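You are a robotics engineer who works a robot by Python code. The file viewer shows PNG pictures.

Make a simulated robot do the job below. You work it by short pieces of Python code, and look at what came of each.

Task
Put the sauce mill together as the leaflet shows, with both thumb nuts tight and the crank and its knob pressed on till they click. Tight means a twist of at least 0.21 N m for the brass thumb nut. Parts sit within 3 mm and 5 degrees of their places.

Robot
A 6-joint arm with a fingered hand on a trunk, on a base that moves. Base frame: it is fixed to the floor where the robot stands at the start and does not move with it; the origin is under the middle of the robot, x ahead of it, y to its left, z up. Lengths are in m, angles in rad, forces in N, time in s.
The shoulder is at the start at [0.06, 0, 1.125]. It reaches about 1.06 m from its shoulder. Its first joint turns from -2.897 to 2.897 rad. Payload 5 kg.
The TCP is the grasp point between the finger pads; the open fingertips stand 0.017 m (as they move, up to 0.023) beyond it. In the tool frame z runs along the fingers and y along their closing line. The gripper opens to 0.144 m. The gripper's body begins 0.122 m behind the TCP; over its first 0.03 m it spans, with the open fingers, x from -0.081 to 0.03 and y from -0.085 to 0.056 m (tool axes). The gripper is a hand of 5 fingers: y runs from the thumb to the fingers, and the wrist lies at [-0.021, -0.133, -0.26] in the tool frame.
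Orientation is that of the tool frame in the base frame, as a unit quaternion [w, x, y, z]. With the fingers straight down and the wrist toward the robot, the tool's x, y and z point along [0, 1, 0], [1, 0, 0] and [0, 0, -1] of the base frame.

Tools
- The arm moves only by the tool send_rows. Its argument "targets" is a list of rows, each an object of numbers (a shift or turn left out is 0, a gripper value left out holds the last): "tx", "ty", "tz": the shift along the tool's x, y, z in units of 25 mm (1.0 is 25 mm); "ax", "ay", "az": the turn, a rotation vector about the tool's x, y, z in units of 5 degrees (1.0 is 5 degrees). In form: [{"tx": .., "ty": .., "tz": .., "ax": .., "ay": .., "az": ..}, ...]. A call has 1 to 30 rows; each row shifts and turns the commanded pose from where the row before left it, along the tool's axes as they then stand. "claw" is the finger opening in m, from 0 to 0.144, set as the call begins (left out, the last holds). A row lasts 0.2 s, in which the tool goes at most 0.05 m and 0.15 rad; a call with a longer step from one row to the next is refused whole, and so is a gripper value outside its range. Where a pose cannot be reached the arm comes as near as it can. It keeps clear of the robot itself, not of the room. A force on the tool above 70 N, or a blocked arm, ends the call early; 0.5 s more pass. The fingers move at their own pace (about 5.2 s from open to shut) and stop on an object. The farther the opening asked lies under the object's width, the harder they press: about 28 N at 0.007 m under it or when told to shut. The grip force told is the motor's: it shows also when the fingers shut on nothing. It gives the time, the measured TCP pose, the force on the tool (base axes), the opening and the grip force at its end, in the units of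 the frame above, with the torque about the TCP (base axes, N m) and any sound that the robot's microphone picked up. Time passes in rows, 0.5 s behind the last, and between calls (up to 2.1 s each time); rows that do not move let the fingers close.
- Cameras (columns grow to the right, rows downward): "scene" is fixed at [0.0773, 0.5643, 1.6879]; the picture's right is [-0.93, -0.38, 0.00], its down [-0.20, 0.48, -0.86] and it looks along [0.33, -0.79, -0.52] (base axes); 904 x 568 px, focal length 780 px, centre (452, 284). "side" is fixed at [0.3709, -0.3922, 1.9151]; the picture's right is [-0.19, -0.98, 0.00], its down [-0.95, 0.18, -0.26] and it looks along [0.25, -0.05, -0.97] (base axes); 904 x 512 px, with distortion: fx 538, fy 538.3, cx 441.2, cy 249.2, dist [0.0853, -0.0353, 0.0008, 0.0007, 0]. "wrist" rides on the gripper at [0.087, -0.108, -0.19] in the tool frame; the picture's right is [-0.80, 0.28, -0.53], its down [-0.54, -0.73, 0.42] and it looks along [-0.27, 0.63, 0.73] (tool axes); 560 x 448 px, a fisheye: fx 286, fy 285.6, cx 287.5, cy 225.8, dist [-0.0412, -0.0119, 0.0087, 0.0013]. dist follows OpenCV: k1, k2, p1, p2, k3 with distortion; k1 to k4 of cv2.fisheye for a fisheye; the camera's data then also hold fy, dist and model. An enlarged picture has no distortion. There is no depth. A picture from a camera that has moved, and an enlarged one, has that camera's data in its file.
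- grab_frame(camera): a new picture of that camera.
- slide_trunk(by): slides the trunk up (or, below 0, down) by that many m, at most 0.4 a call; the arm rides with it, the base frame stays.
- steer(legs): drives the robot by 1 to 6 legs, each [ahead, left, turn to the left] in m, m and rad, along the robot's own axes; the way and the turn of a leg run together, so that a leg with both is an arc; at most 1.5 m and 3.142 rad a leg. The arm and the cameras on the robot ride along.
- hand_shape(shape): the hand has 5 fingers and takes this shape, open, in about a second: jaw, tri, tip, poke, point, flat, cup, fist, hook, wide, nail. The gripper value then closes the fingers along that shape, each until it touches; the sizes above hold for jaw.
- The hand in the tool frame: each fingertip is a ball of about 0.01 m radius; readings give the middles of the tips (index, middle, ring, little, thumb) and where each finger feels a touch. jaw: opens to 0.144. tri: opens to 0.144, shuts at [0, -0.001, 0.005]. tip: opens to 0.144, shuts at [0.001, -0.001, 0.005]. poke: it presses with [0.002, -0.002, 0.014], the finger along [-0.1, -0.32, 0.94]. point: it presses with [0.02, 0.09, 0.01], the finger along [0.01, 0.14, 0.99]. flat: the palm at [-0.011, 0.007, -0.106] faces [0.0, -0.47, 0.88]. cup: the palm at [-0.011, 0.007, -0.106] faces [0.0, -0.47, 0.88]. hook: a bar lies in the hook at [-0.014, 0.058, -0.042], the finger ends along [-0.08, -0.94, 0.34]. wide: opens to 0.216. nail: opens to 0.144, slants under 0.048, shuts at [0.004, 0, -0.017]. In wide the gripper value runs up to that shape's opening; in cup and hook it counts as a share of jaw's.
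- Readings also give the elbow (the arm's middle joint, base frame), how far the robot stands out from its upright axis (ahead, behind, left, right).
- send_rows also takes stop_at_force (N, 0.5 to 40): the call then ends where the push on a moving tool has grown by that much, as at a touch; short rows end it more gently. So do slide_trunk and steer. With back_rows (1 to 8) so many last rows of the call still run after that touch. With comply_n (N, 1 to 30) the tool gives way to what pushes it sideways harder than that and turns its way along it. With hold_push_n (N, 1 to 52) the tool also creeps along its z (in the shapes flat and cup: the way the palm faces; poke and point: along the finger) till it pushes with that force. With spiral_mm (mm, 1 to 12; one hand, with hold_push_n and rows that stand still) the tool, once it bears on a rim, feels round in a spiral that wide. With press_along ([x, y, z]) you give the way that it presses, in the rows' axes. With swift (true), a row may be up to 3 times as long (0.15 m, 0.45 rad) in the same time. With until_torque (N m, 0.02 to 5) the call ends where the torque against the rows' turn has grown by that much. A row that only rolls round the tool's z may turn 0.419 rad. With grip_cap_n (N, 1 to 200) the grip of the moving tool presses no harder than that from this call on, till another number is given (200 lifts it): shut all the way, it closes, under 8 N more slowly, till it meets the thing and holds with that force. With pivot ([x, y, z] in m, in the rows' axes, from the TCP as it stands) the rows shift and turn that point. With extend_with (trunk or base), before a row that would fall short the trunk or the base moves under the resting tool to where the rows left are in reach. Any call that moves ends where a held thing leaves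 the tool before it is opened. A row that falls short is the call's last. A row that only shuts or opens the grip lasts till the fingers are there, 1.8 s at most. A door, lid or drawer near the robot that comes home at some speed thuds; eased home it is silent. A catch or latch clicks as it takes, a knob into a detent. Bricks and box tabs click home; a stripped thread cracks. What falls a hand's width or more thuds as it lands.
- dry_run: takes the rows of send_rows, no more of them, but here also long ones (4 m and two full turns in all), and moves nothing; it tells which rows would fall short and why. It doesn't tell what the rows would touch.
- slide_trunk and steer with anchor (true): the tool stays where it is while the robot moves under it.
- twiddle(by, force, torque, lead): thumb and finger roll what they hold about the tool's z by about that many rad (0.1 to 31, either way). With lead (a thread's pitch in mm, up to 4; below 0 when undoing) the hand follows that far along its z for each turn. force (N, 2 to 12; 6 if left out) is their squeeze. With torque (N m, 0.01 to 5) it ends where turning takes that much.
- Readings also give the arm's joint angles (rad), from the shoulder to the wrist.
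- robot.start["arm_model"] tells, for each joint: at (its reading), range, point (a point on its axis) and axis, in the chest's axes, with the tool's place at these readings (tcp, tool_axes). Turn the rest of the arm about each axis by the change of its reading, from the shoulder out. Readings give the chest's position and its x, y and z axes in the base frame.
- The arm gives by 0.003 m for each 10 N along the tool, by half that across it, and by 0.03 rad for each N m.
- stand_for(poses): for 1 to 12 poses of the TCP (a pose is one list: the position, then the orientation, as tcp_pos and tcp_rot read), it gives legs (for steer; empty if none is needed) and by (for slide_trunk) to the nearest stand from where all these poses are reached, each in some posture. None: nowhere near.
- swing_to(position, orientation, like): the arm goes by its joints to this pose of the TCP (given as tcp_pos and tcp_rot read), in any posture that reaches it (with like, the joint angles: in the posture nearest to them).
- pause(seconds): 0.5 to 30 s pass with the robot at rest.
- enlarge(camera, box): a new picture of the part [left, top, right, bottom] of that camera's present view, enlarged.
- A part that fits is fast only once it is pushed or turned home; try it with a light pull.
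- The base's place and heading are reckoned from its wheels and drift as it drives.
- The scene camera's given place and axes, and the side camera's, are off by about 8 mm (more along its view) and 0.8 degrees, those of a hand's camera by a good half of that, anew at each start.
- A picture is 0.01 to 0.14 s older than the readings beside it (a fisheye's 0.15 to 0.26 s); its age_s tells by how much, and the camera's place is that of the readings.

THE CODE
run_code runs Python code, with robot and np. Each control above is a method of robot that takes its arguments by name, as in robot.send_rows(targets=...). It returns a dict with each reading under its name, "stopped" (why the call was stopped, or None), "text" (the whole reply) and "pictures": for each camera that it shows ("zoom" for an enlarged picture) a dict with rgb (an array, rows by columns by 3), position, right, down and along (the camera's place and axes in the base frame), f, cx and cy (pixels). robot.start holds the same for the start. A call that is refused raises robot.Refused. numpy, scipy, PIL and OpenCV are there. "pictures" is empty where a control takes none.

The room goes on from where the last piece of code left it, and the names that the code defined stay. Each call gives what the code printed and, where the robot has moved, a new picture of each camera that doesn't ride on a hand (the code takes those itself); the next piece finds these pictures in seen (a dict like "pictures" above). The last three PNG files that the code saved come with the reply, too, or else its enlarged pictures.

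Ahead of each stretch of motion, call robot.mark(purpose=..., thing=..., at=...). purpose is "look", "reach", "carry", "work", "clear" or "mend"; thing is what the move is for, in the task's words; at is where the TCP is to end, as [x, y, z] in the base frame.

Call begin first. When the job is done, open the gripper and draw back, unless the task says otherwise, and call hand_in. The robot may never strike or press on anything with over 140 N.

Request:
begin()

```text
The code runs in /workdir/runs/start0.
t: 0.0
tcp_pos: [0.1174, -0.4631, 1.1668]
tcp_rot: [0.0, 0.707, 0.708, 0.001]
ft_force: [-0.3, 0.7, -0.6]
moment: [-0.01, -0.03, -0.01]
grip_width: 0.1439
grip_force: 0.1
shape: jaw
fingertips: [[0.0095, 0.0805, 0.005], [-0.0156, 0.0824, 0.0064], [-0.0383, 0.0833, -0.0005], [-0.0613, 0.0804, -0.0264], [0.0003, -0.0827, 0.003]]
joint angles: [1.724, 0.115, 0.0, 1.662, 0.072, 1.81, -2.382]
elbow: [0.0483, -0.0783, 1.4728]
trunk travel left (down, up): [-0.534, 0.056]
robot x, y, heading: [0.0028, -0.0031, -0.001]
stands out: [0.319, 0.319, 0.319, 0.552]
chest position: [-0.0007, -0.0006, 1.1243]
chest axes: [[1.0, 0.0, 0.0004], [0.0, 1.0, 0.0008], [-0.0004, -0.0008, 1.0]]
at 0 s; pictures: scene, side
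```

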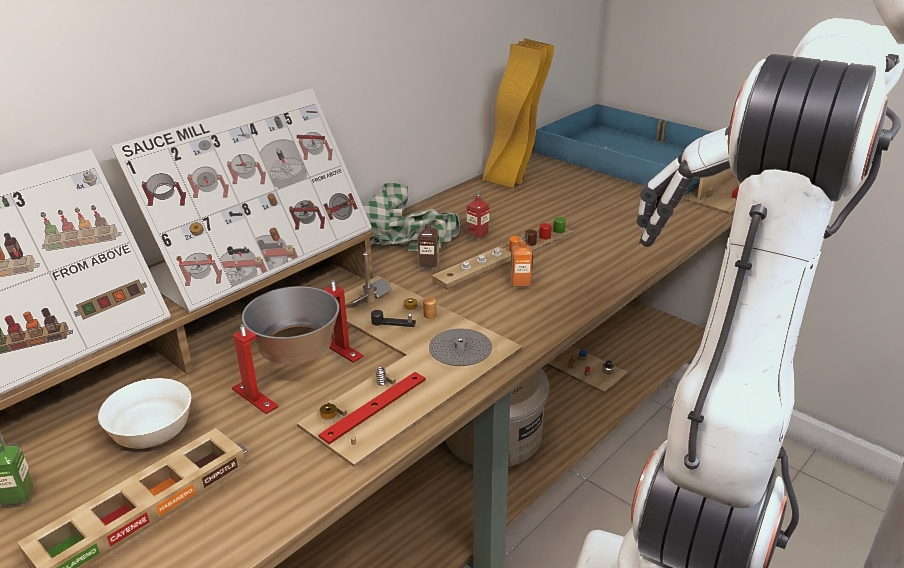

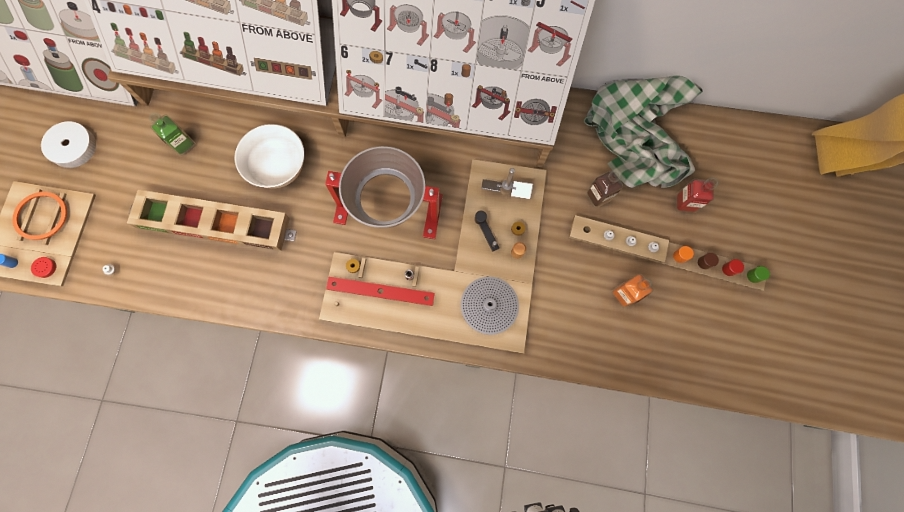

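```python
from PIL import Image
print(robot.start.keys())
print(robot.start["arm_model"])
def zoom(cam, box, name=None):
    r = robot.enlarge(camera=cam, box=box)
    p = r['pictures']['zoom']
    if name: Image.fromarray(p['rgb']).save(name)
    return p
p=zoom('scene',[110,85,380,315],'a.png'); print(p['rgb'].shape, {k:v for k,v in p.items() if k!='rgb'})
p=zoom('side',[325,0,605,150],'b.png')
p=zoom('side',[305,135,565,365],'c.png')
```

```text
dict_keys(['stopped', 'text', 't', 'tcp_pos', 'tcp_rot', 'ft_force', 'moment', 'grip_width', 'grip_force', 'shape', 'fingertips', 'joint angles', 'elbow', 'trunk travel left (down, up)', 'robot x, y, heading', 'stands out', 'chest position', 'chest axes', 'pictures', 'arm_model'])
{'at': [1.72404, 0.11467, 0.0, 1.6612, 0.07208, 1.80956, -2.38237], 'range': [[-2.86234, 2.86234], [-1.46608, 2.05949], [0.0, 0.0], [0.03491, 2.56563], [-2.86234, 2.86234], [-2.86234, 2.86234], [-3.00197, 3.00197]], 'point': [[0.0604, 0.0008, -0.1714], [0.0605, 0.0009, 0.0002], [0.0587, -0.011, 0.1056], [0.0485, -0.0772, 0.3472], [0.0277, -0.2121, 0.3589], [-0.014, -0.4821, 0.3024], [0.0281, -0.4821, 0.2464]], 'axis': [[-0.0004, -0.0008, -1.0], [0.9883, -0.1527, -0.0003], [0.0, 0.0, 0.0], [0.9883, -0.1527, -0.0003], [-0.1496, -0.9677, -0.2027], [0.7768, -0.6284, -0.0406], [0.6014, -0.0008, -0.799]], 'slides': [False, False, False, False, False, False, False], 'tcp': [0.1192, -0.461, 0.0421], 'tool_axes': [[0.0003, 1.0, -0.0009], [1.0, -0.0003, -0.0005], [-0.0005, -0.0009, -1.0]]}
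(568, 904, 3) {'position': array([0.0773, 0.5643, 1.6879]), 'right': array([-0.925, -0.38 ,  0.   ]), 'down': array([-0.1965,  0.4785, -0.8558]), 'along': array([ 0.3252, -0.7916, -0.5173]), 'f': 1927.0, 'cx': 963.2, 'cy': 491.4, 'age_s': 0.096}
at 0 s; pictures: a.png, b.png, c.png
```

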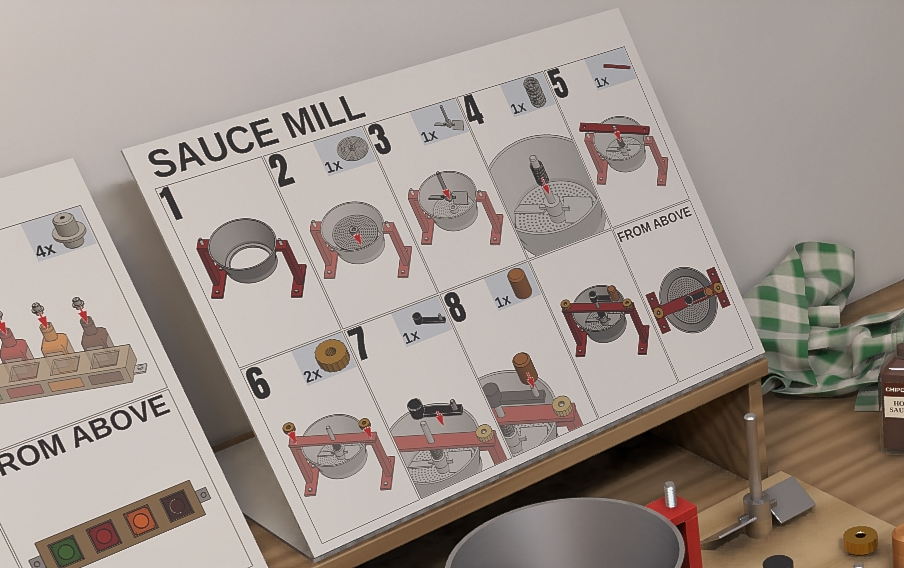

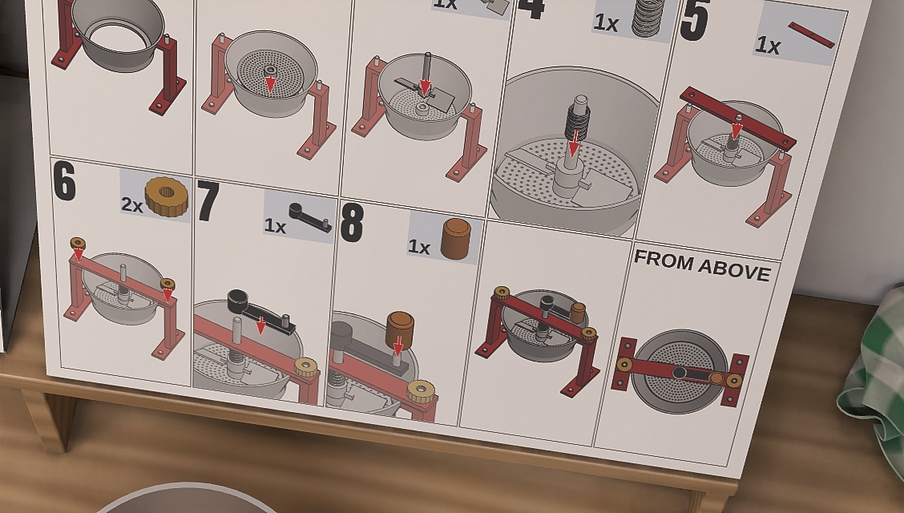

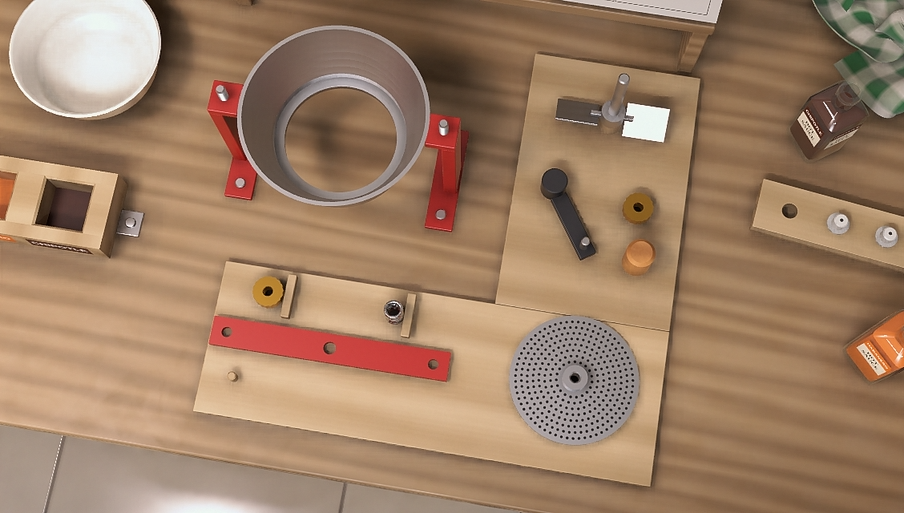

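```python
p=zoom('scene',[165,110,315,205],'a.png')
p=zoom('scene',[230,100,380,230],'b.png')
p=zoom('scene',[160,190,310,300],'c.png')
```

```text
at 0 s; pictures: a.png, b.png, c.png
```

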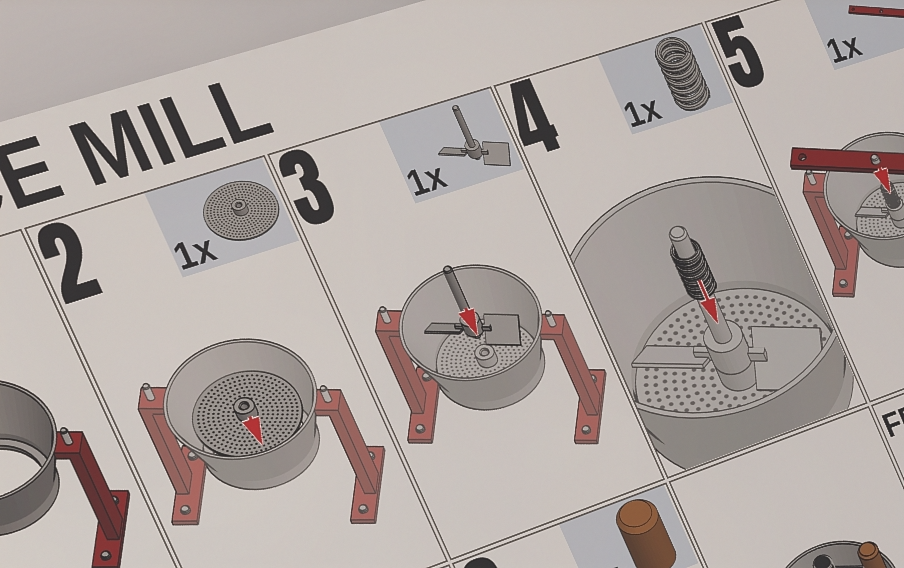

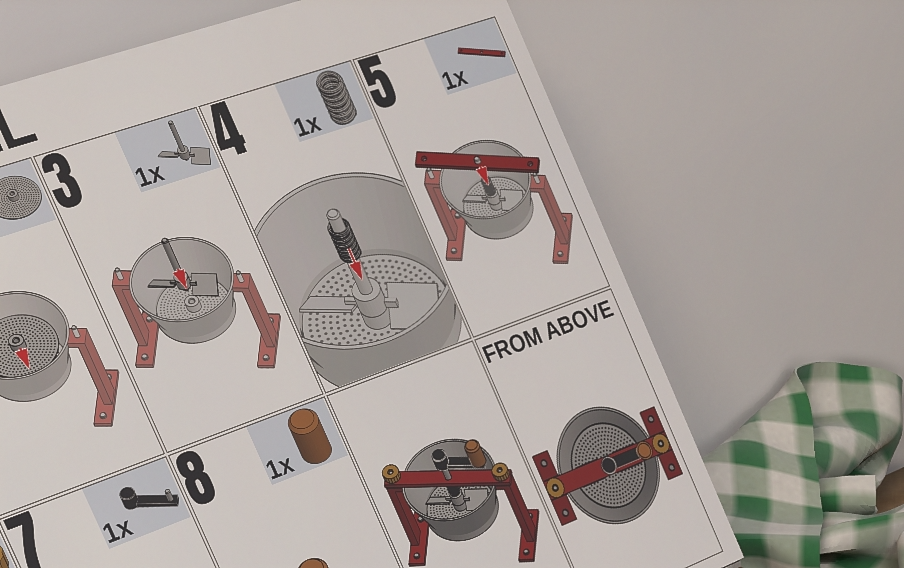

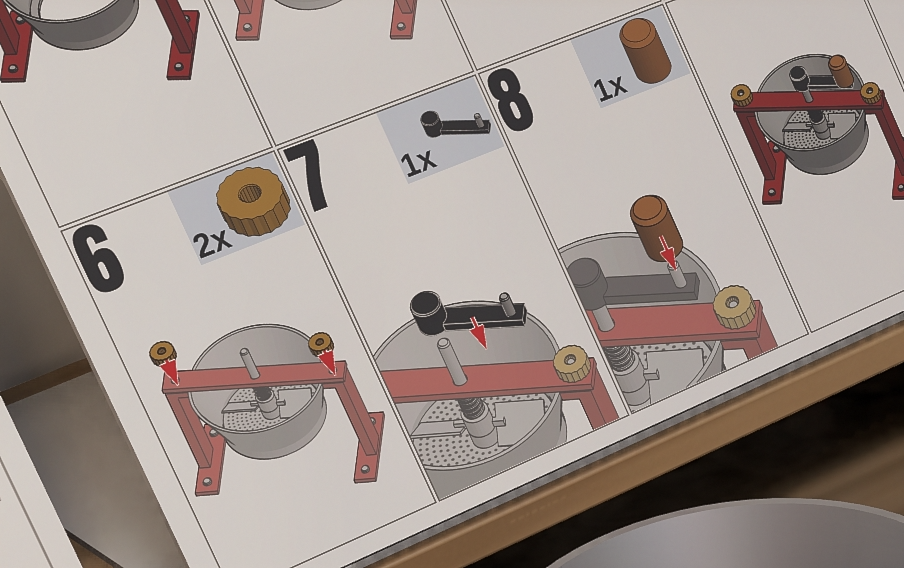

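```python
p=zoom('side',[380,0,530,85],'a.png')
p=zoom('side',[450,55,600,140],'b.png')
p=zoom('side',[335,45,485,130],'c.png')
```

```text
at 0 s; pictures: a.png, b.png, c.png
```

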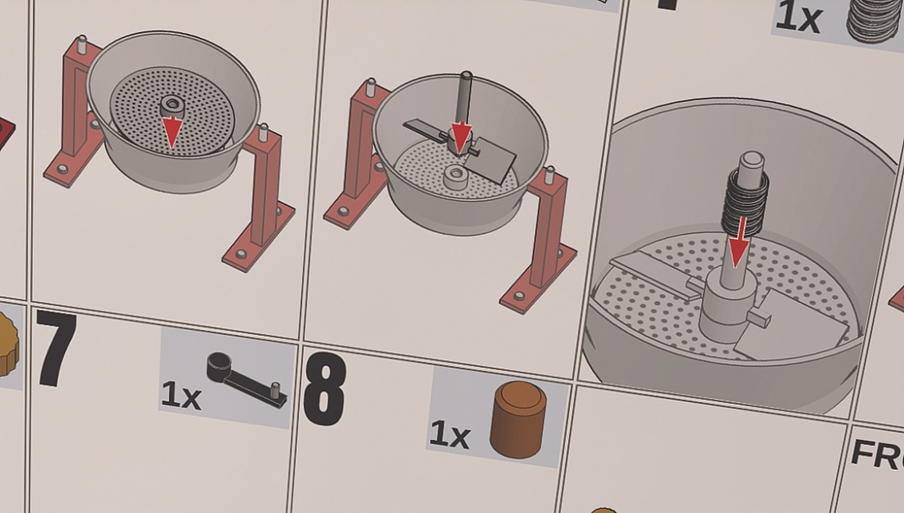

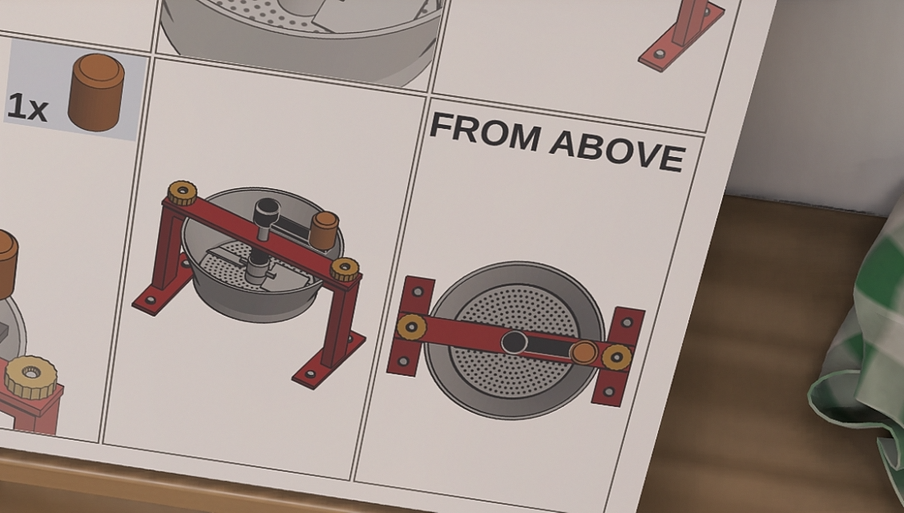

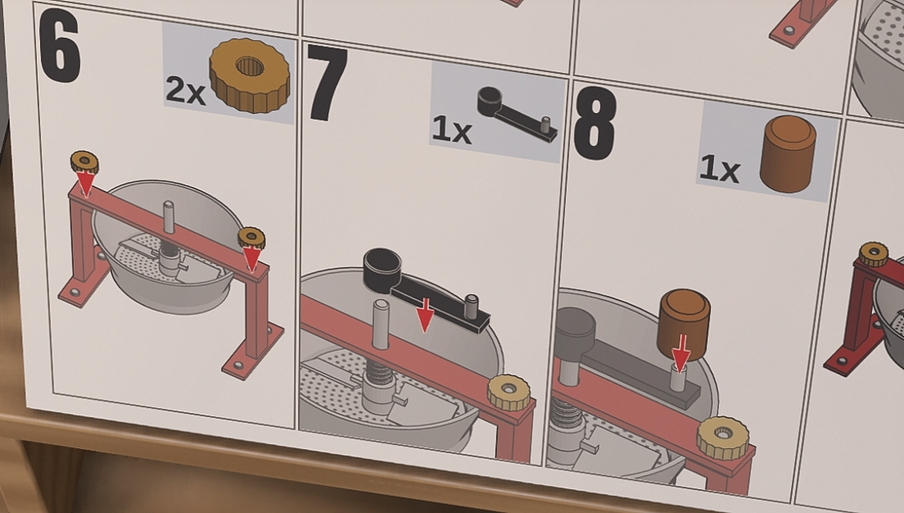

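```python
S1=zoom('scene',[320,245,470,339],'a.png')
S2=zoom('scene',[295,360,445,454],'b.png')
S3=zoom('scene',[215,275,385,420],'c.png')
```

```text
at 0 s; pictures: a.png, b.png, c.png
```

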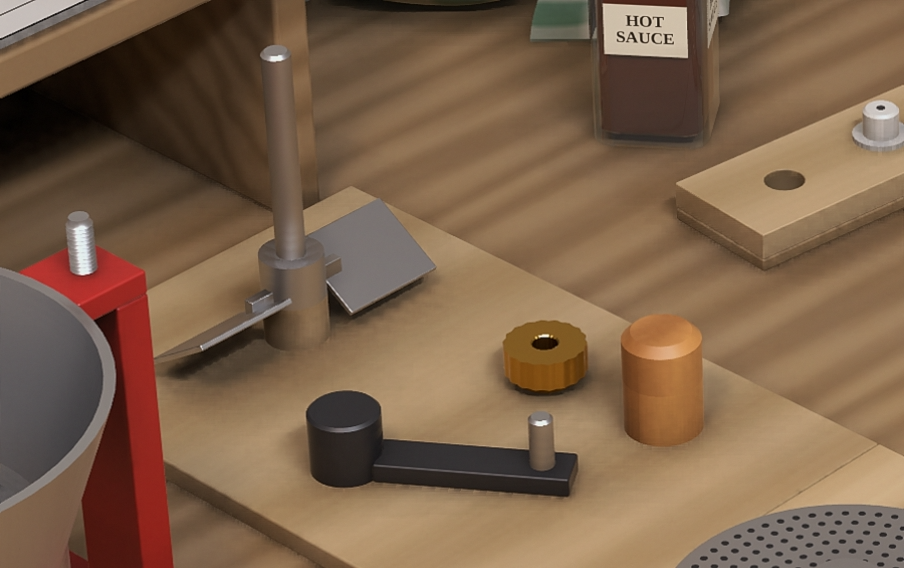

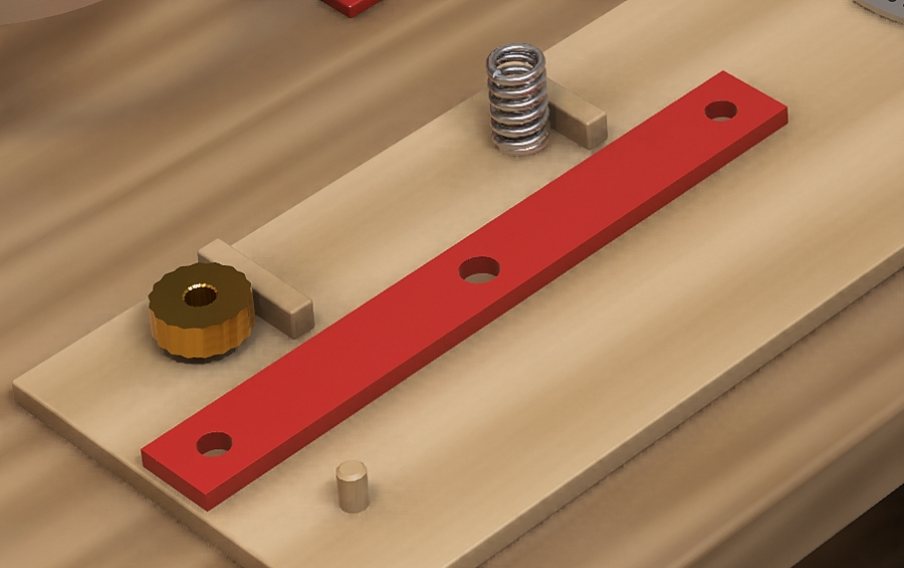

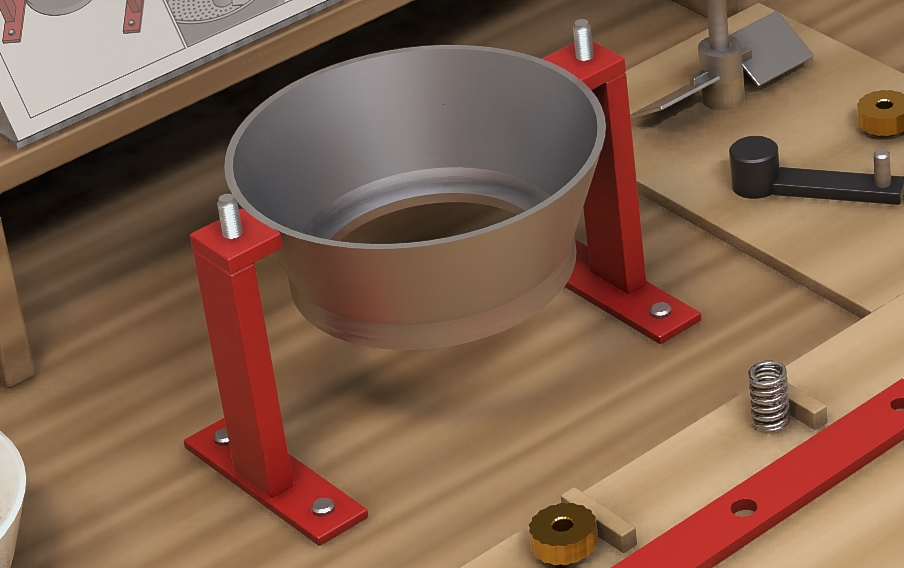

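```python
T1=zoom('side',[430,165,606,265],'a.png')
T2=zoom('side',[310,240,460,325],'b.png')
T3=zoom('side',[300,140,476,240],'c.png')
for p in (S1,S2,S3,T1,T2,T3): print({k:v for k,v in p.items() if k!='rgb'})
```

```text
{'position': array([0.0773, 0.5643, 1.6879]), 'right': array([-0.925, -0.38 ,  0.   ]), 'down': array([-0.1965,  0.4785, -0.8558]), 'along': array([ 0.3252, -0.7916, -0.5173]), 'f': 4702.5, 'cx': 795.5, 'cy': 235.8, 'age_s': 0.096}
{'position': array([0.0773, 0.5643, 1.6879]), 'right': array([-0.925, -0.38 ,  0.   ]), 'down': array([-0.1965,  0.4785, -0.8558]), 'along': array([ 0.3252, -0.7916, -0.5173]), 'f': 4702.5, 'cx': 946.2, 'cy': -457.3, 'age_s': 0.096}
{'position': array([0.0773, 0.5643, 1.6879]), 'right': array([-0.925, -0.38 ,  0.   ]), 'down': array([-0.1965,  0.4785, -0.8558]), 'along': array([ 0.3252, -0.7916, -0.5173]), 'f': 3056.6, 'cx': 1047.4, 'cy': 35.3, 'age_s': 0.096}
{'position': array([ 0.3709, -0.3922,  1.9151]), 'right': array([-0.1899, -0.9818,  0.    ]), 'down': array([-0.9488,  0.1835, -0.2572]), 'along': array([ 0.2525, -0.0489, -0.9664]), 'f': 2765.2, 'cx': 60.6, 'cy': 431.5, 'age_s': 0.11}
{'position': array([ 0.3709, -0.3922,  1.9151]), 'right': array([-0.1899, -0.9818,  0.    ]), 'down': array([-0.9488,  0.1835, -0.2572]), 'along': array([ 0.2525, -0.0489, -0.9664]), 'f': 3254.2, 'cx': 790.0, 'cy': 55.3, 'age_s': 0.11}
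{'position': array([ 0.3709, -0.3922,  1.9151]), 'right': array([-0.1899, -0.9818,  0.    ]), 'down': array([-0.9488,  0.1835, -0.2572]), 'along': array([ 0.2525, -0.0489, -0.9664]), 'f': 2769.7, 'cx': 724.0, 'cy': 559.9, 'age_s': 0.11}
at 0 s; pictures: a.png, b.png, c.png
```

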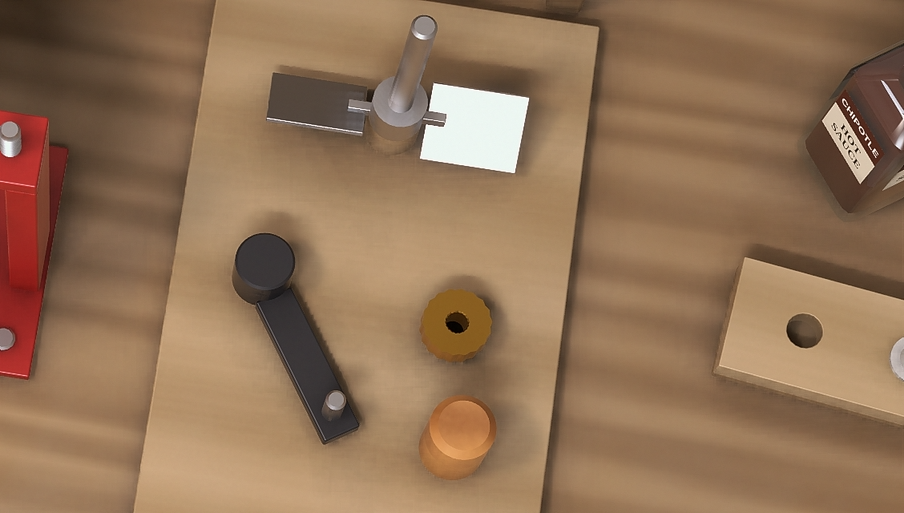

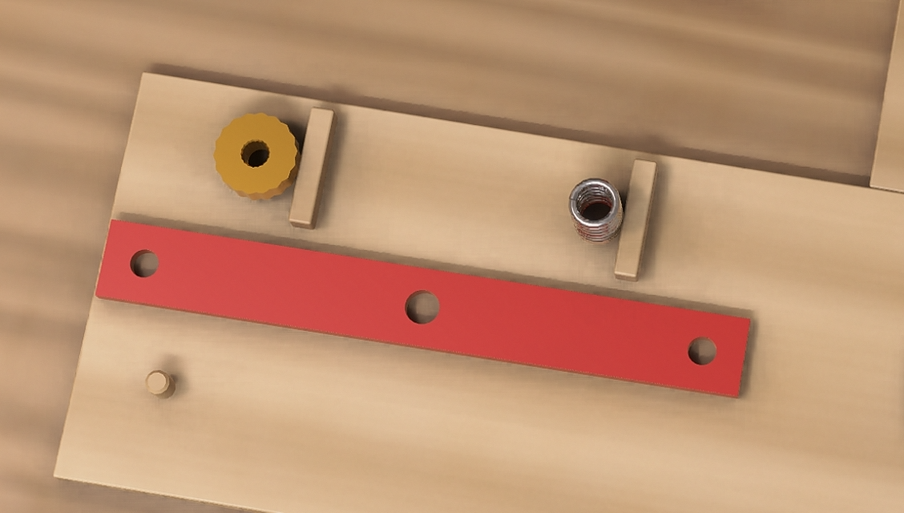

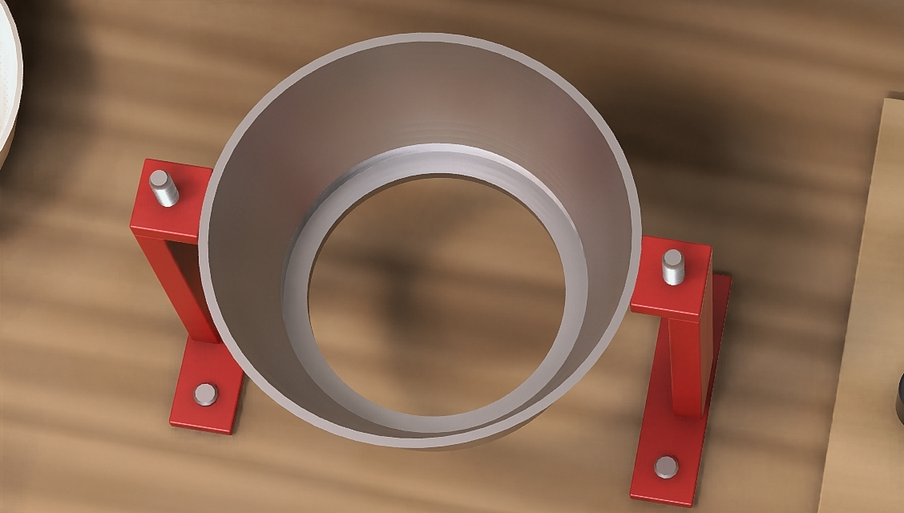

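```python
S4=zoom('scene',[390,300,540,394],'a.png')
T4=zoom('side',[420,268,570,353],'b.png')
r=robot.grab_frame(camera='wrist'); W0=r['pictures']['wrist']; Image.fromarray(W0['rgb']).save('c.png')
print({k:v for k,v in W0.items() if k!='rgb'}); print(r['text'])
```

```text
{'position': array([ 0.0073, -0.3744,  1.3562]), 'right': array([ 0.2843, -0.797 ,  0.5329]), 'down': array([-0.7253, -0.5423, -0.4241]), 'along': array([ 0.627 , -0.266 , -0.7322]), 'f': 286.0, 'cx': 287.5, 'cy': 225.8, 'fy': 285.6, 'dist': array([-0.0412, -0.0119,  0.0087,  0.0013]), 'model': 'fisheye', 'age_s': 0.236}
taken
at 0 s; pictures: a.png, b.png, c.png
```

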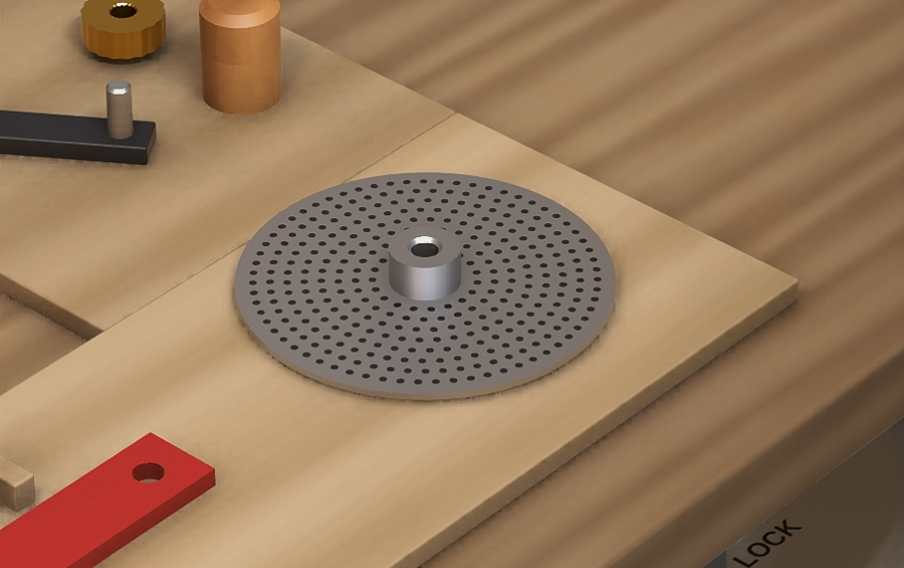

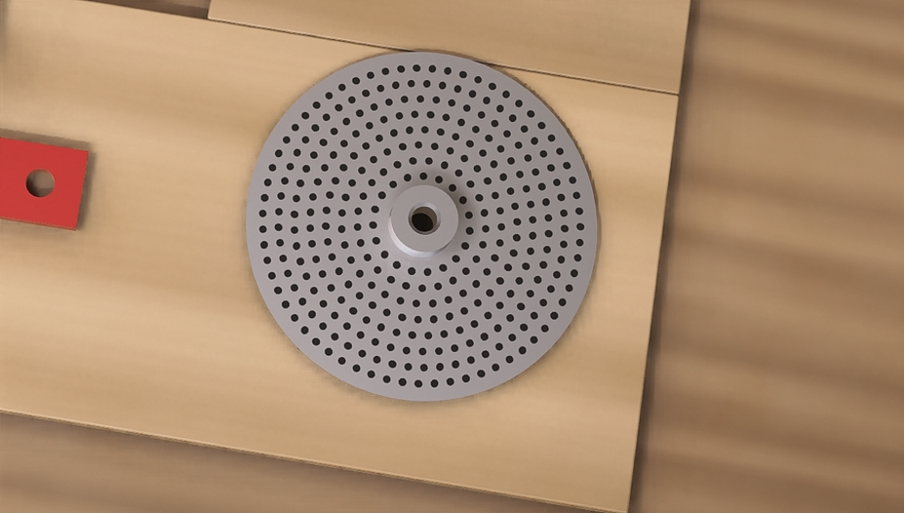

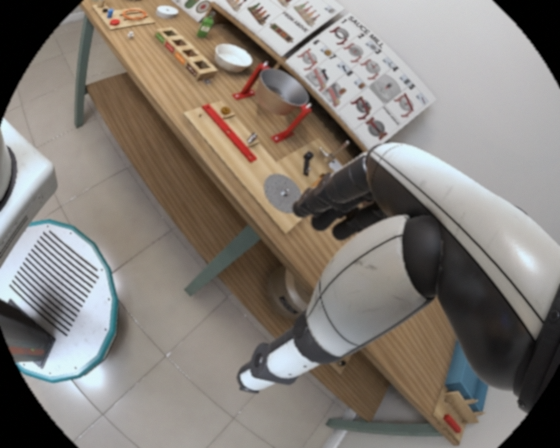

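```python
from scipy.spatial.transform import Rotation as Rot
from scipy.optimize import least_squares
import cv2
np.set_printoptions(precision=4, suppress=True, linewidth=160)
def ray(p,uv):
    x=(uv[0]-p['cx'])/p['f']; y=(uv[1]-p['cy'])/p.get('fy',p['f'])
    d=p['right']*x+p['down']*y+p['along']; return np.array(p['position']), d/np.linalg.norm(d)
def tri(rays):
    A=np.zeros((3,3));b=np.zeros(3)
    for o,d in rays:
        M=np.eye(3)-np.outer(d,d);A+=M;b+=M@o
    X=np.linalg.solve(A,b)
    return X,[np.linalg.norm(np.cross(X-o,d)) for o,d in rays]
F={
'shaft_top':[(S1,(275,52)),(T1,(424,27))],
'nutB':[(S1,(545,342)),(T1,(457,322))],
'knob_top':[(S1,(662,331)),(T1,(463,424))],
'crank_hub':[(S1,(344,411)),(T1,(265,261))],
'crank_pin':[(S1,(540.5,417)),(T1,(335.5,400))],
'studR':[(S1,(78.5,217)),(T3,(673,258))],
'studL':[(S3,(226,200)),(T3,(159,178))],
'nutA':[(S2,(199,295)),(T2,(255,154))],
'spring':[(S2,(516,60)),(T2,(595,202))],
'barL':[(S2,(214,443.5)),(T2,(144,263.5))],
'barM':[(S2,(479,269)),(T2,(422,307))],
'barR':[(S2,(721,110)),(T2,(702,351))],
'peg':[(S2,(351.5,470)),(T2,(157,381))],
'disc':[(S4,(425,246.5)),(T4,(424.5,218))],
'corner1':[(S2,(13,383)),(T2,(143,72))],
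'corner2':[(S4,(797,282)),(T4,(630,513))],
'corner3':[(S1,(351,186)),(T1,(599,27))],
'boltR':[(S3,(660,308)),(T3,(666,466))],
'boltL':[(S3,(323,505)),(T3,(205,393))],
'hole':[(S1,(784,180)),(T1,(804.5,330.5))],
}
for k,v in F.items():
    X,e=tri([ray(*a) for a in v]); print(k,X,np.round(e,4))
```

```text
shaft_top [ 0.746  -0.6061  0.9511] [0.0051 0.0051]
nutB [ 0.6557 -0.6115  0.8581] [0.0059 0.0059]
knob_top [ 0.6086 -0.6     0.8804] [0.0062 0.0062]
crank_hub [ 0.6932 -0.5406  0.8649] [0.0059 0.0059]
crank_pin [ 0.6307 -0.5552  0.8691] [0.0058 0.0058]
studR [ 0.7228 -0.4442  0.9838] [0.0048 0.0048]
studL [ 0.7889 -0.2678  0.9822] [0.0049 0.0049]
nutA [ 0.6423 -0.266   0.8579] [0.0054 0.0054]
spring [ 0.6012 -0.3746  0.8723] [0.0057 0.0057]
barL [ 0.6142 -0.2234  0.85  ] [0.0056 0.0056]
barM [ 0.5819 -0.3118  0.8506] [0.0057 0.0057]
barR [ 0.5496 -0.4001  0.851 ] [0.0058 0.0058]
peg [ 0.573  -0.2229  0.8553] [0.0058 0.0058]
disc [ 0.5127 -0.521   0.8605] [0.0059 0.0059]
corner1 [ 0.6815 -0.2312  0.8423] [0.0059 0.0059]
corner2 [ 0.4085 -0.5677  0.8441] [0.0058 0.0058]
corner3 [ 0.7742 -0.7021  0.8421] [0.006 0.006]
boltR [ 0.6883 -0.4327  0.8431] [0.0058 0.0058]
boltL [ 0.7546 -0.2545  0.842 ] [0.0059 0.0059]
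hole [ 0.6276 -0.7493  0.851 ] [0.0059 0.0059]
at 0 s; pictures: none, as the robot has not moved
```

```python
W1=zoom('wrist',[230,50,324,125],'a.png')
W2=zoom('wrist',[262,135,356,210],'b.png')
W3=zoom('wrist',[180,92,274,167],'c.png')
for p in (W1,W2,W3): print(p['rgb'].shape,{k:v for k,v in p.items() if k!='rgb'})
print(robot.start['tcp_rot'],robot.start['tcp_pos'])
print([m for m in dir(robot) if not m.startswith('_')])
```

```text
(560, 560, 3) {'position': array([ 0.0073, -0.3744,  1.3562]), 'right': array([ 0.2843, -0.797 ,  0.5329]), 'down': array([-0.7253, -0.5423, -0.4241]), 'along': array([ 0.627 , -0.266 , -0.7322]), 'f': 1427.3, 'cx': 343.8, 'cy': 1071.1, 'age_s': 0.236}
(560, 560, 3) {'position': array([ 0.0073, -0.3744,  1.3562]), 'right': array([ 0.2843, -0.797 ,  0.5329]), 'down': array([-0.7253, -0.5423, -0.4241]), 'along': array([ 0.627 , -0.266 , -0.7322]), 'f': 1610.2, 'cx': 149.5, 'cy': 596.9, 'age_s': 0.236}
(560, 560, 3) {'position': array([ 0.0073, -0.3744,  1.3562]), 'right': array([ 0.2843, -0.797 ,  0.5329]), 'down': array([-0.7253, -0.5423, -0.4241]), 'along': array([ 0.627 , -0.266 , -0.7322]), 'f': 1435.9, 'cx': 628.6, 'cy': 822.1, 'age_s': 0.236}
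[0.0, 0.707, 0.708, 0.001] [0.1174, -0.4631, 1.1668]
['Refused', 'start']
at 0 s; pictures: a.png, b.png, c.png
```

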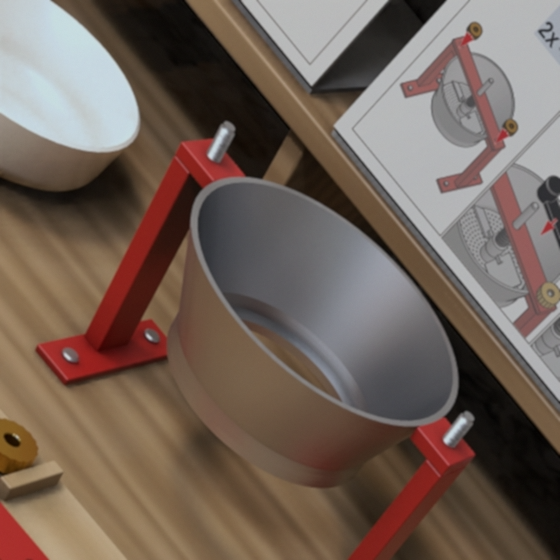

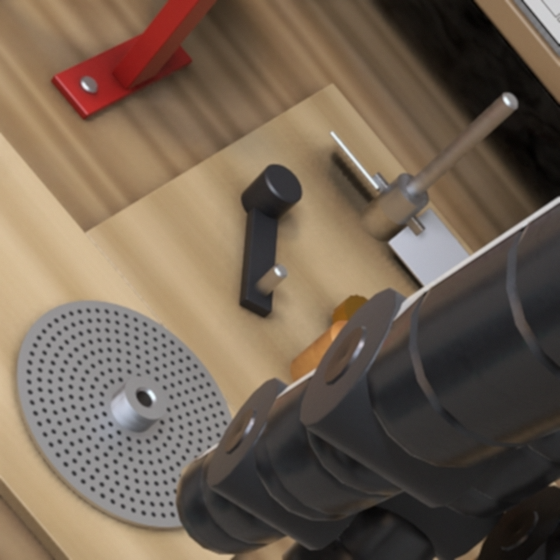

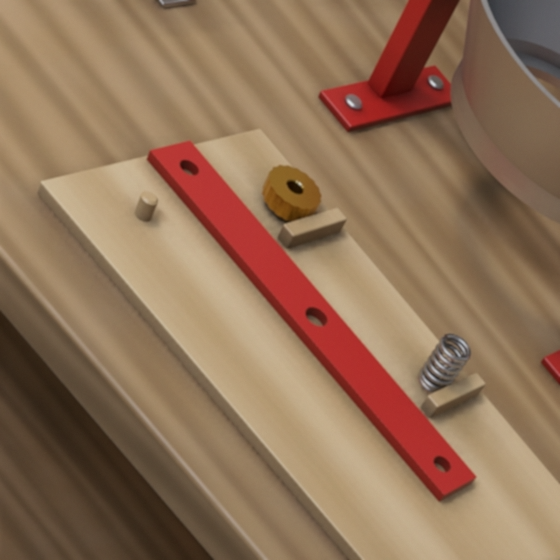

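```python
H1=zoom('scene',[610,150,760,255],'a.png')
def q2R(q): return Rot.from_quat([q[1],q[2],q[3],q[0]]).as_matrix()
def R2q(R):
    q=Rot.from_matrix(R).as_quat(); return [float(q[3]),float(q[0]),float(q[1]),float(q[2])]
st=robot.start
R0=q2R(st['tcp_rot']); P0=np.array(st['tcp_pos'])
def proj(p,X):
    d=np.array(X)-p['position']; z=d@p['along']
    return np.array([p['cx']+p['f']*(d@p['right'])/z, p['cy']+p.get('fy',p['f'])*(d@p['down'])/z])
for t in st['fingertips']: print(proj(H1,P0+R0@np.array(t)))
print(R0.T@(W0['position']-P0), R0.T@W0['right'],R0.T@W0['down'],R0.T@W0['along'])
```

```text
[231.5943 495.9842]
[240.9085 458.8593]
[255.978  400.2893]
[294.1228 282.4836]
[886.1336 588.7568]
[ 0.0891 -0.1097 -0.1894] [-0.7966  0.2839 -0.5336] [-0.5419 -0.7267  0.4223] [-0.2679  0.6256  0.7327]
at 0 s; pictures: a.png
```

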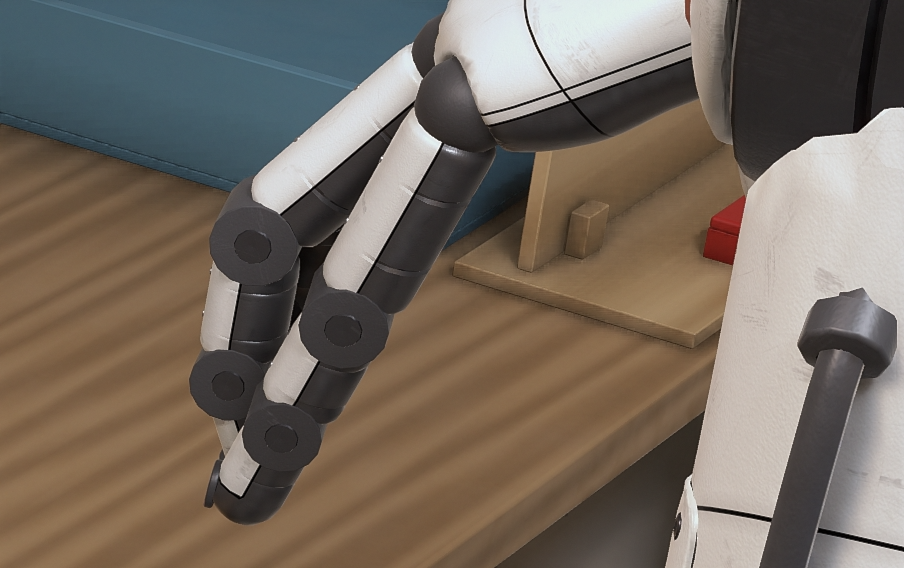

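```python
CAMT=np.array([0.087,-0.108,-0.19])
OBS=[]   # (name, pic, uv, sigma_px)
KNOWN={} # name -> (xyz, sigma)
def camof(p):
    if np.linalg.norm(p['position']-np.array([0.0773,0.5643,1.6879]))<1e-3: return 'scene'
    if np.linalg.norm(p['position']-np.array([0.3709,-0.3922,1.9151]))<1e-3: return 'side'
    return 'wrist'
def Rc(p):
    M=np.array([p['right'],p['down'],p['along']]).T
    u,s,vt=np.linalg.svd(M); return u@vt
RTC=R0.T@Rc(W0)   # cam axes in tool frame (approx)
def stopkey(p): return tuple(np.round(p['position'],4))+tuple(np.round(p['along'],4))
CAL={'scene':np.zeros(6),'side':np.zeros(6),'wrist':np.zeros(6),'stops':{}}
PTS={}
def campose(p,cal=None):
    cal=cal or CAL
    c=camof(p); R=p.get('_R')
    if R is None: R=p['_R']=Rc(p)
    o=np.array(p['position']); d=cal[c]
    o=o+R@d[:3]; R2=R@Rot.from_rotvec(d[3:]).as_matrix()
    if c=='wrist':
        s=cal['stops'].get(stopkey(p))
        if s is not None:
            o=o+s[:3]; R2=Rot.from_rotvec(s[3:]).as_matrix()@R2
    return o,R2
def cproj(p,X,cal=None):
    o,R=campose(p,cal); d=(np.array(X)-o)@R
    return np.stack([p['cx']+p['f']*d[...,0]/d[...,2], p['cy']+p.get('fy',p['f'])*d[...,1]/d[...,2]],-1)
def cray(p,uv):
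    o,R=campose(p); d=R@np.array([(uv[0]-p['cx'])/p['f'],(uv[1]-p['cy'])/p.get('fy',p['f']),1]); return o,d/np.linalg.norm(d)
def onz(p,uv,z):
    o,d=cray(p,uv); return o+d*(z-o[2])/d[2]
def add(p,dct,s=1.0):
    for k,uv in dct.items(): OBS.append((k,p,np.array(uv,float),s))
for k,v in F.items():
    for p,uv in v: OBS.append((k,p,np.array(uv,float),1.0 if k not in('corner2','knob_top') else 2.0))
add(W1,{'studL':(228,127),'studR':(467,416),'boltL':(70.5,355),'nutA':(12,439)})
add(W2,{'boltR':(89.5,84.5),'shaft_top':(510,100),'crank_hub':(283.5,183.5),'crank_pin':(280,271),'disc':(146,397.5)})
add(W3,{'barL':(189,167),'barM':(316,316.5),'barR':(442,463.5),'nutA':(295.5,186.5),'spring':(455,347),'peg':(149.5,199.5),'boltL':(354,101),'corner1':(261,129)})
add(H1,{'idx0':(249,491)},3); KNOWN['idx0']=(P0+R0@np.array(st['fingertips'][0]),0.002)
SAMEZ=[('studL','studR'),('boltL','boltR'),('barL','barR'),('barL','barM'),('nutA','nutB'),('corner1','corner2'),('corner1','corner3')]
def solve(verbose=True,sp=0.0008,sr=0.002):
    names=sorted({o[0] for o in OBS}); stops=sorted({stopkey(o[1]) for o in OBS if camof(o[1])=='wrist'})
    X0=[]
    for n in names:
        if n in PTS: X0.append(PTS[n])
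        elif n in KNOWN: X0.append(KNOWN[n][0])
        else: X0.append(tri([cray(o[1],o[2]) for o in OBS if o[0]==n])[0])
    x0=np.concatenate([CAL['scene'],CAL['side'],CAL['wrist']]+[CAL['stops'].get(s,np.zeros(6)) for s in stops]+X0)
    groups={}
    for o in OBS: groups.setdefault(id(o[1]),[]).append(o)
    idx={n:i for i,n in enumerate(names)}
    G=[(g[0][1],np.array([idx[o[0]] for o in g]),np.array([o[2] for o in g]),np.array([o[3] for o in g])) for g in groups.values()]
    def unpack(x):
        cal={'scene':x[:6],'side':x[6:12],'wrist':x[12:18],'stops':{s:x[18+6*i:24+6*i] for i,s in enumerate(stops)}}
        return cal,x[18+6*len(stops):].reshape(-1,3)
    def res(x):
        cal,X=unpack(x); r=[]
        for p,ii,uv,s in G: r.append(((cproj(p,X[ii],cal)-uv)/s[:,None]).ravel())
        for c,k in(('scene',1),('side',1),('wrist',.55)):
            r.append(cal[c]/(k*np.array([.005,.005,.009,.009,.009,.009])))
        for s in stops: r.append(cal['stops'][s]/np.array([sp]*3+[sr]*3))
        for n,(Y,s) in KNOWN.items():
            if n in idx: r.append((X[idx[n]]-Y)/s)
        for a,b in SAMEZ: r.append([(X[idx[a],2]-X[idx[b],2])/0.0003])
        return np.concatenate(r)
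    sol=least_squares(res,x0,loss='soft_l1',f_scale=2.0,x_scale=0.001)
    cal,X=unpack(sol.x); CAL.update(cal)
    C=np.linalg.pinv(sol.jac.T@sol.jac); sd=np.sqrt(np.diag(C))
    for n,i in idx.items(): PTS[n]=X[i]
    if verbose:
        for c in('scene','side','wrist'): print(c,cal[c])
        for s in stops: print('stop',s[:3],cal['stops'][s])
        for n,i in idx.items():
            e=[np.linalg.norm(cproj(o[1],X[i])-o[2]) for o in OBS if o[0]==n]
            print(n,X[i],'sd',np.round(sd[18+6*len(stops)+3*i:][:3]*1000,1),np.round(e,1))
solve()
```

```text
scene [ 0.0007  0.0027  0.0008  0.0044 -0.0051  0.0094]
side [-0.0027  0.001  -0.0052 -0.0022  0.003   0.    ]
wrist [ 0.0001  0.0006  0.0026 -0.0088 -0.0009 -0.0021]
stop (np.float64(0.0073), np.float64(-0.3744), np.float64(1.3562)) [ 0.     -0.     -0.0001 -0.0004  0.0011 -0.0003]
barL [ 0.6146 -0.2212  0.8562] sd [4.  3.5 4.1] [0.2 0.3 0.1]
barM [ 0.5825 -0.3096  0.8561] sd [3.8 3.5 4.1] [0.2 0.1 0.4]
barR [ 0.5504 -0.3979  0.8562] sd [3.6 3.6 4.1] [0.  0.2 0.2]
boltL [ 0.7545 -0.2525  0.8492] sd [4.9 3.8 4.3] [0.2 0.3 0.4 0.4]
boltR [ 0.6887 -0.4307  0.8492] sd [4.5 4.  4.3] [0.3 0.4 0.4]
corner1 [ 0.6818 -0.2292  0.8489] sd [4.5 3.7 4.3] [0.7 0.3 1.9]
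corner2 [ 0.4095 -0.5652  0.8488] sd [3.  4.1 4.3] [1.9 1.6]
corner3 [ 0.7744 -0.6997  0.8489] sd [5.4 5.3 4.3] [0.1 0.1]
crank_hub [ 0.6936 -0.5384  0.8709] sd [4.6 4.3 4.1] [0.4 0.4 0.2]
crank_pin [ 0.6313 -0.5531  0.8743] sd [4.2 4.2 4.1] [0.4 0.2 0.8]
disc [ 0.5136 -0.5189  0.865 ] sd [3.5 3.9 4. ] [0.2 0.4 0.5]
hole [ 0.6284 -0.7473  0.8562] sd [4.5 5.3 4.3] [0.1 0.1]
idx0 [ 0.1982 -0.4537  1.1625] sd [1.7 2.  1.8] [0.4]
knob_top [ 0.6092 -0.5979  0.8855] sd [4.1 4.5 4.1] [1.3 1.5]
nutA [ 0.6428 -0.2639  0.864 ] sd [4.2 3.6 4.1] [0.7 1.2 0.4 0.6]
nutB [ 0.6562 -0.6092  0.864 ] sd [4.4 4.6 4.1] [0.4 0.2]
peg [ 0.5736 -0.2209  0.8608] sd [3.8 3.4 4.1] [0.4 0.9 1. ]
shaft_top [ 0.746  -0.6038  0.9572] sd [4.9 4.6 3.7] [0.2 0.2 0. ]
spring [ 0.6016 -0.3723  0.8778] sd [3.9 3.6 4. ] [0.2 0.4 0.8]
studL [ 0.788  -0.2656  0.9893] sd [4.9 3.8 3.6] [0.7 0.6 0.2]
studR [ 0.7228 -0.4419  0.9894] sd [4.5 3.9 3.5] [0.7 0.3 0.7]
at 0 s; pictures: none, as the robot has not moved
```

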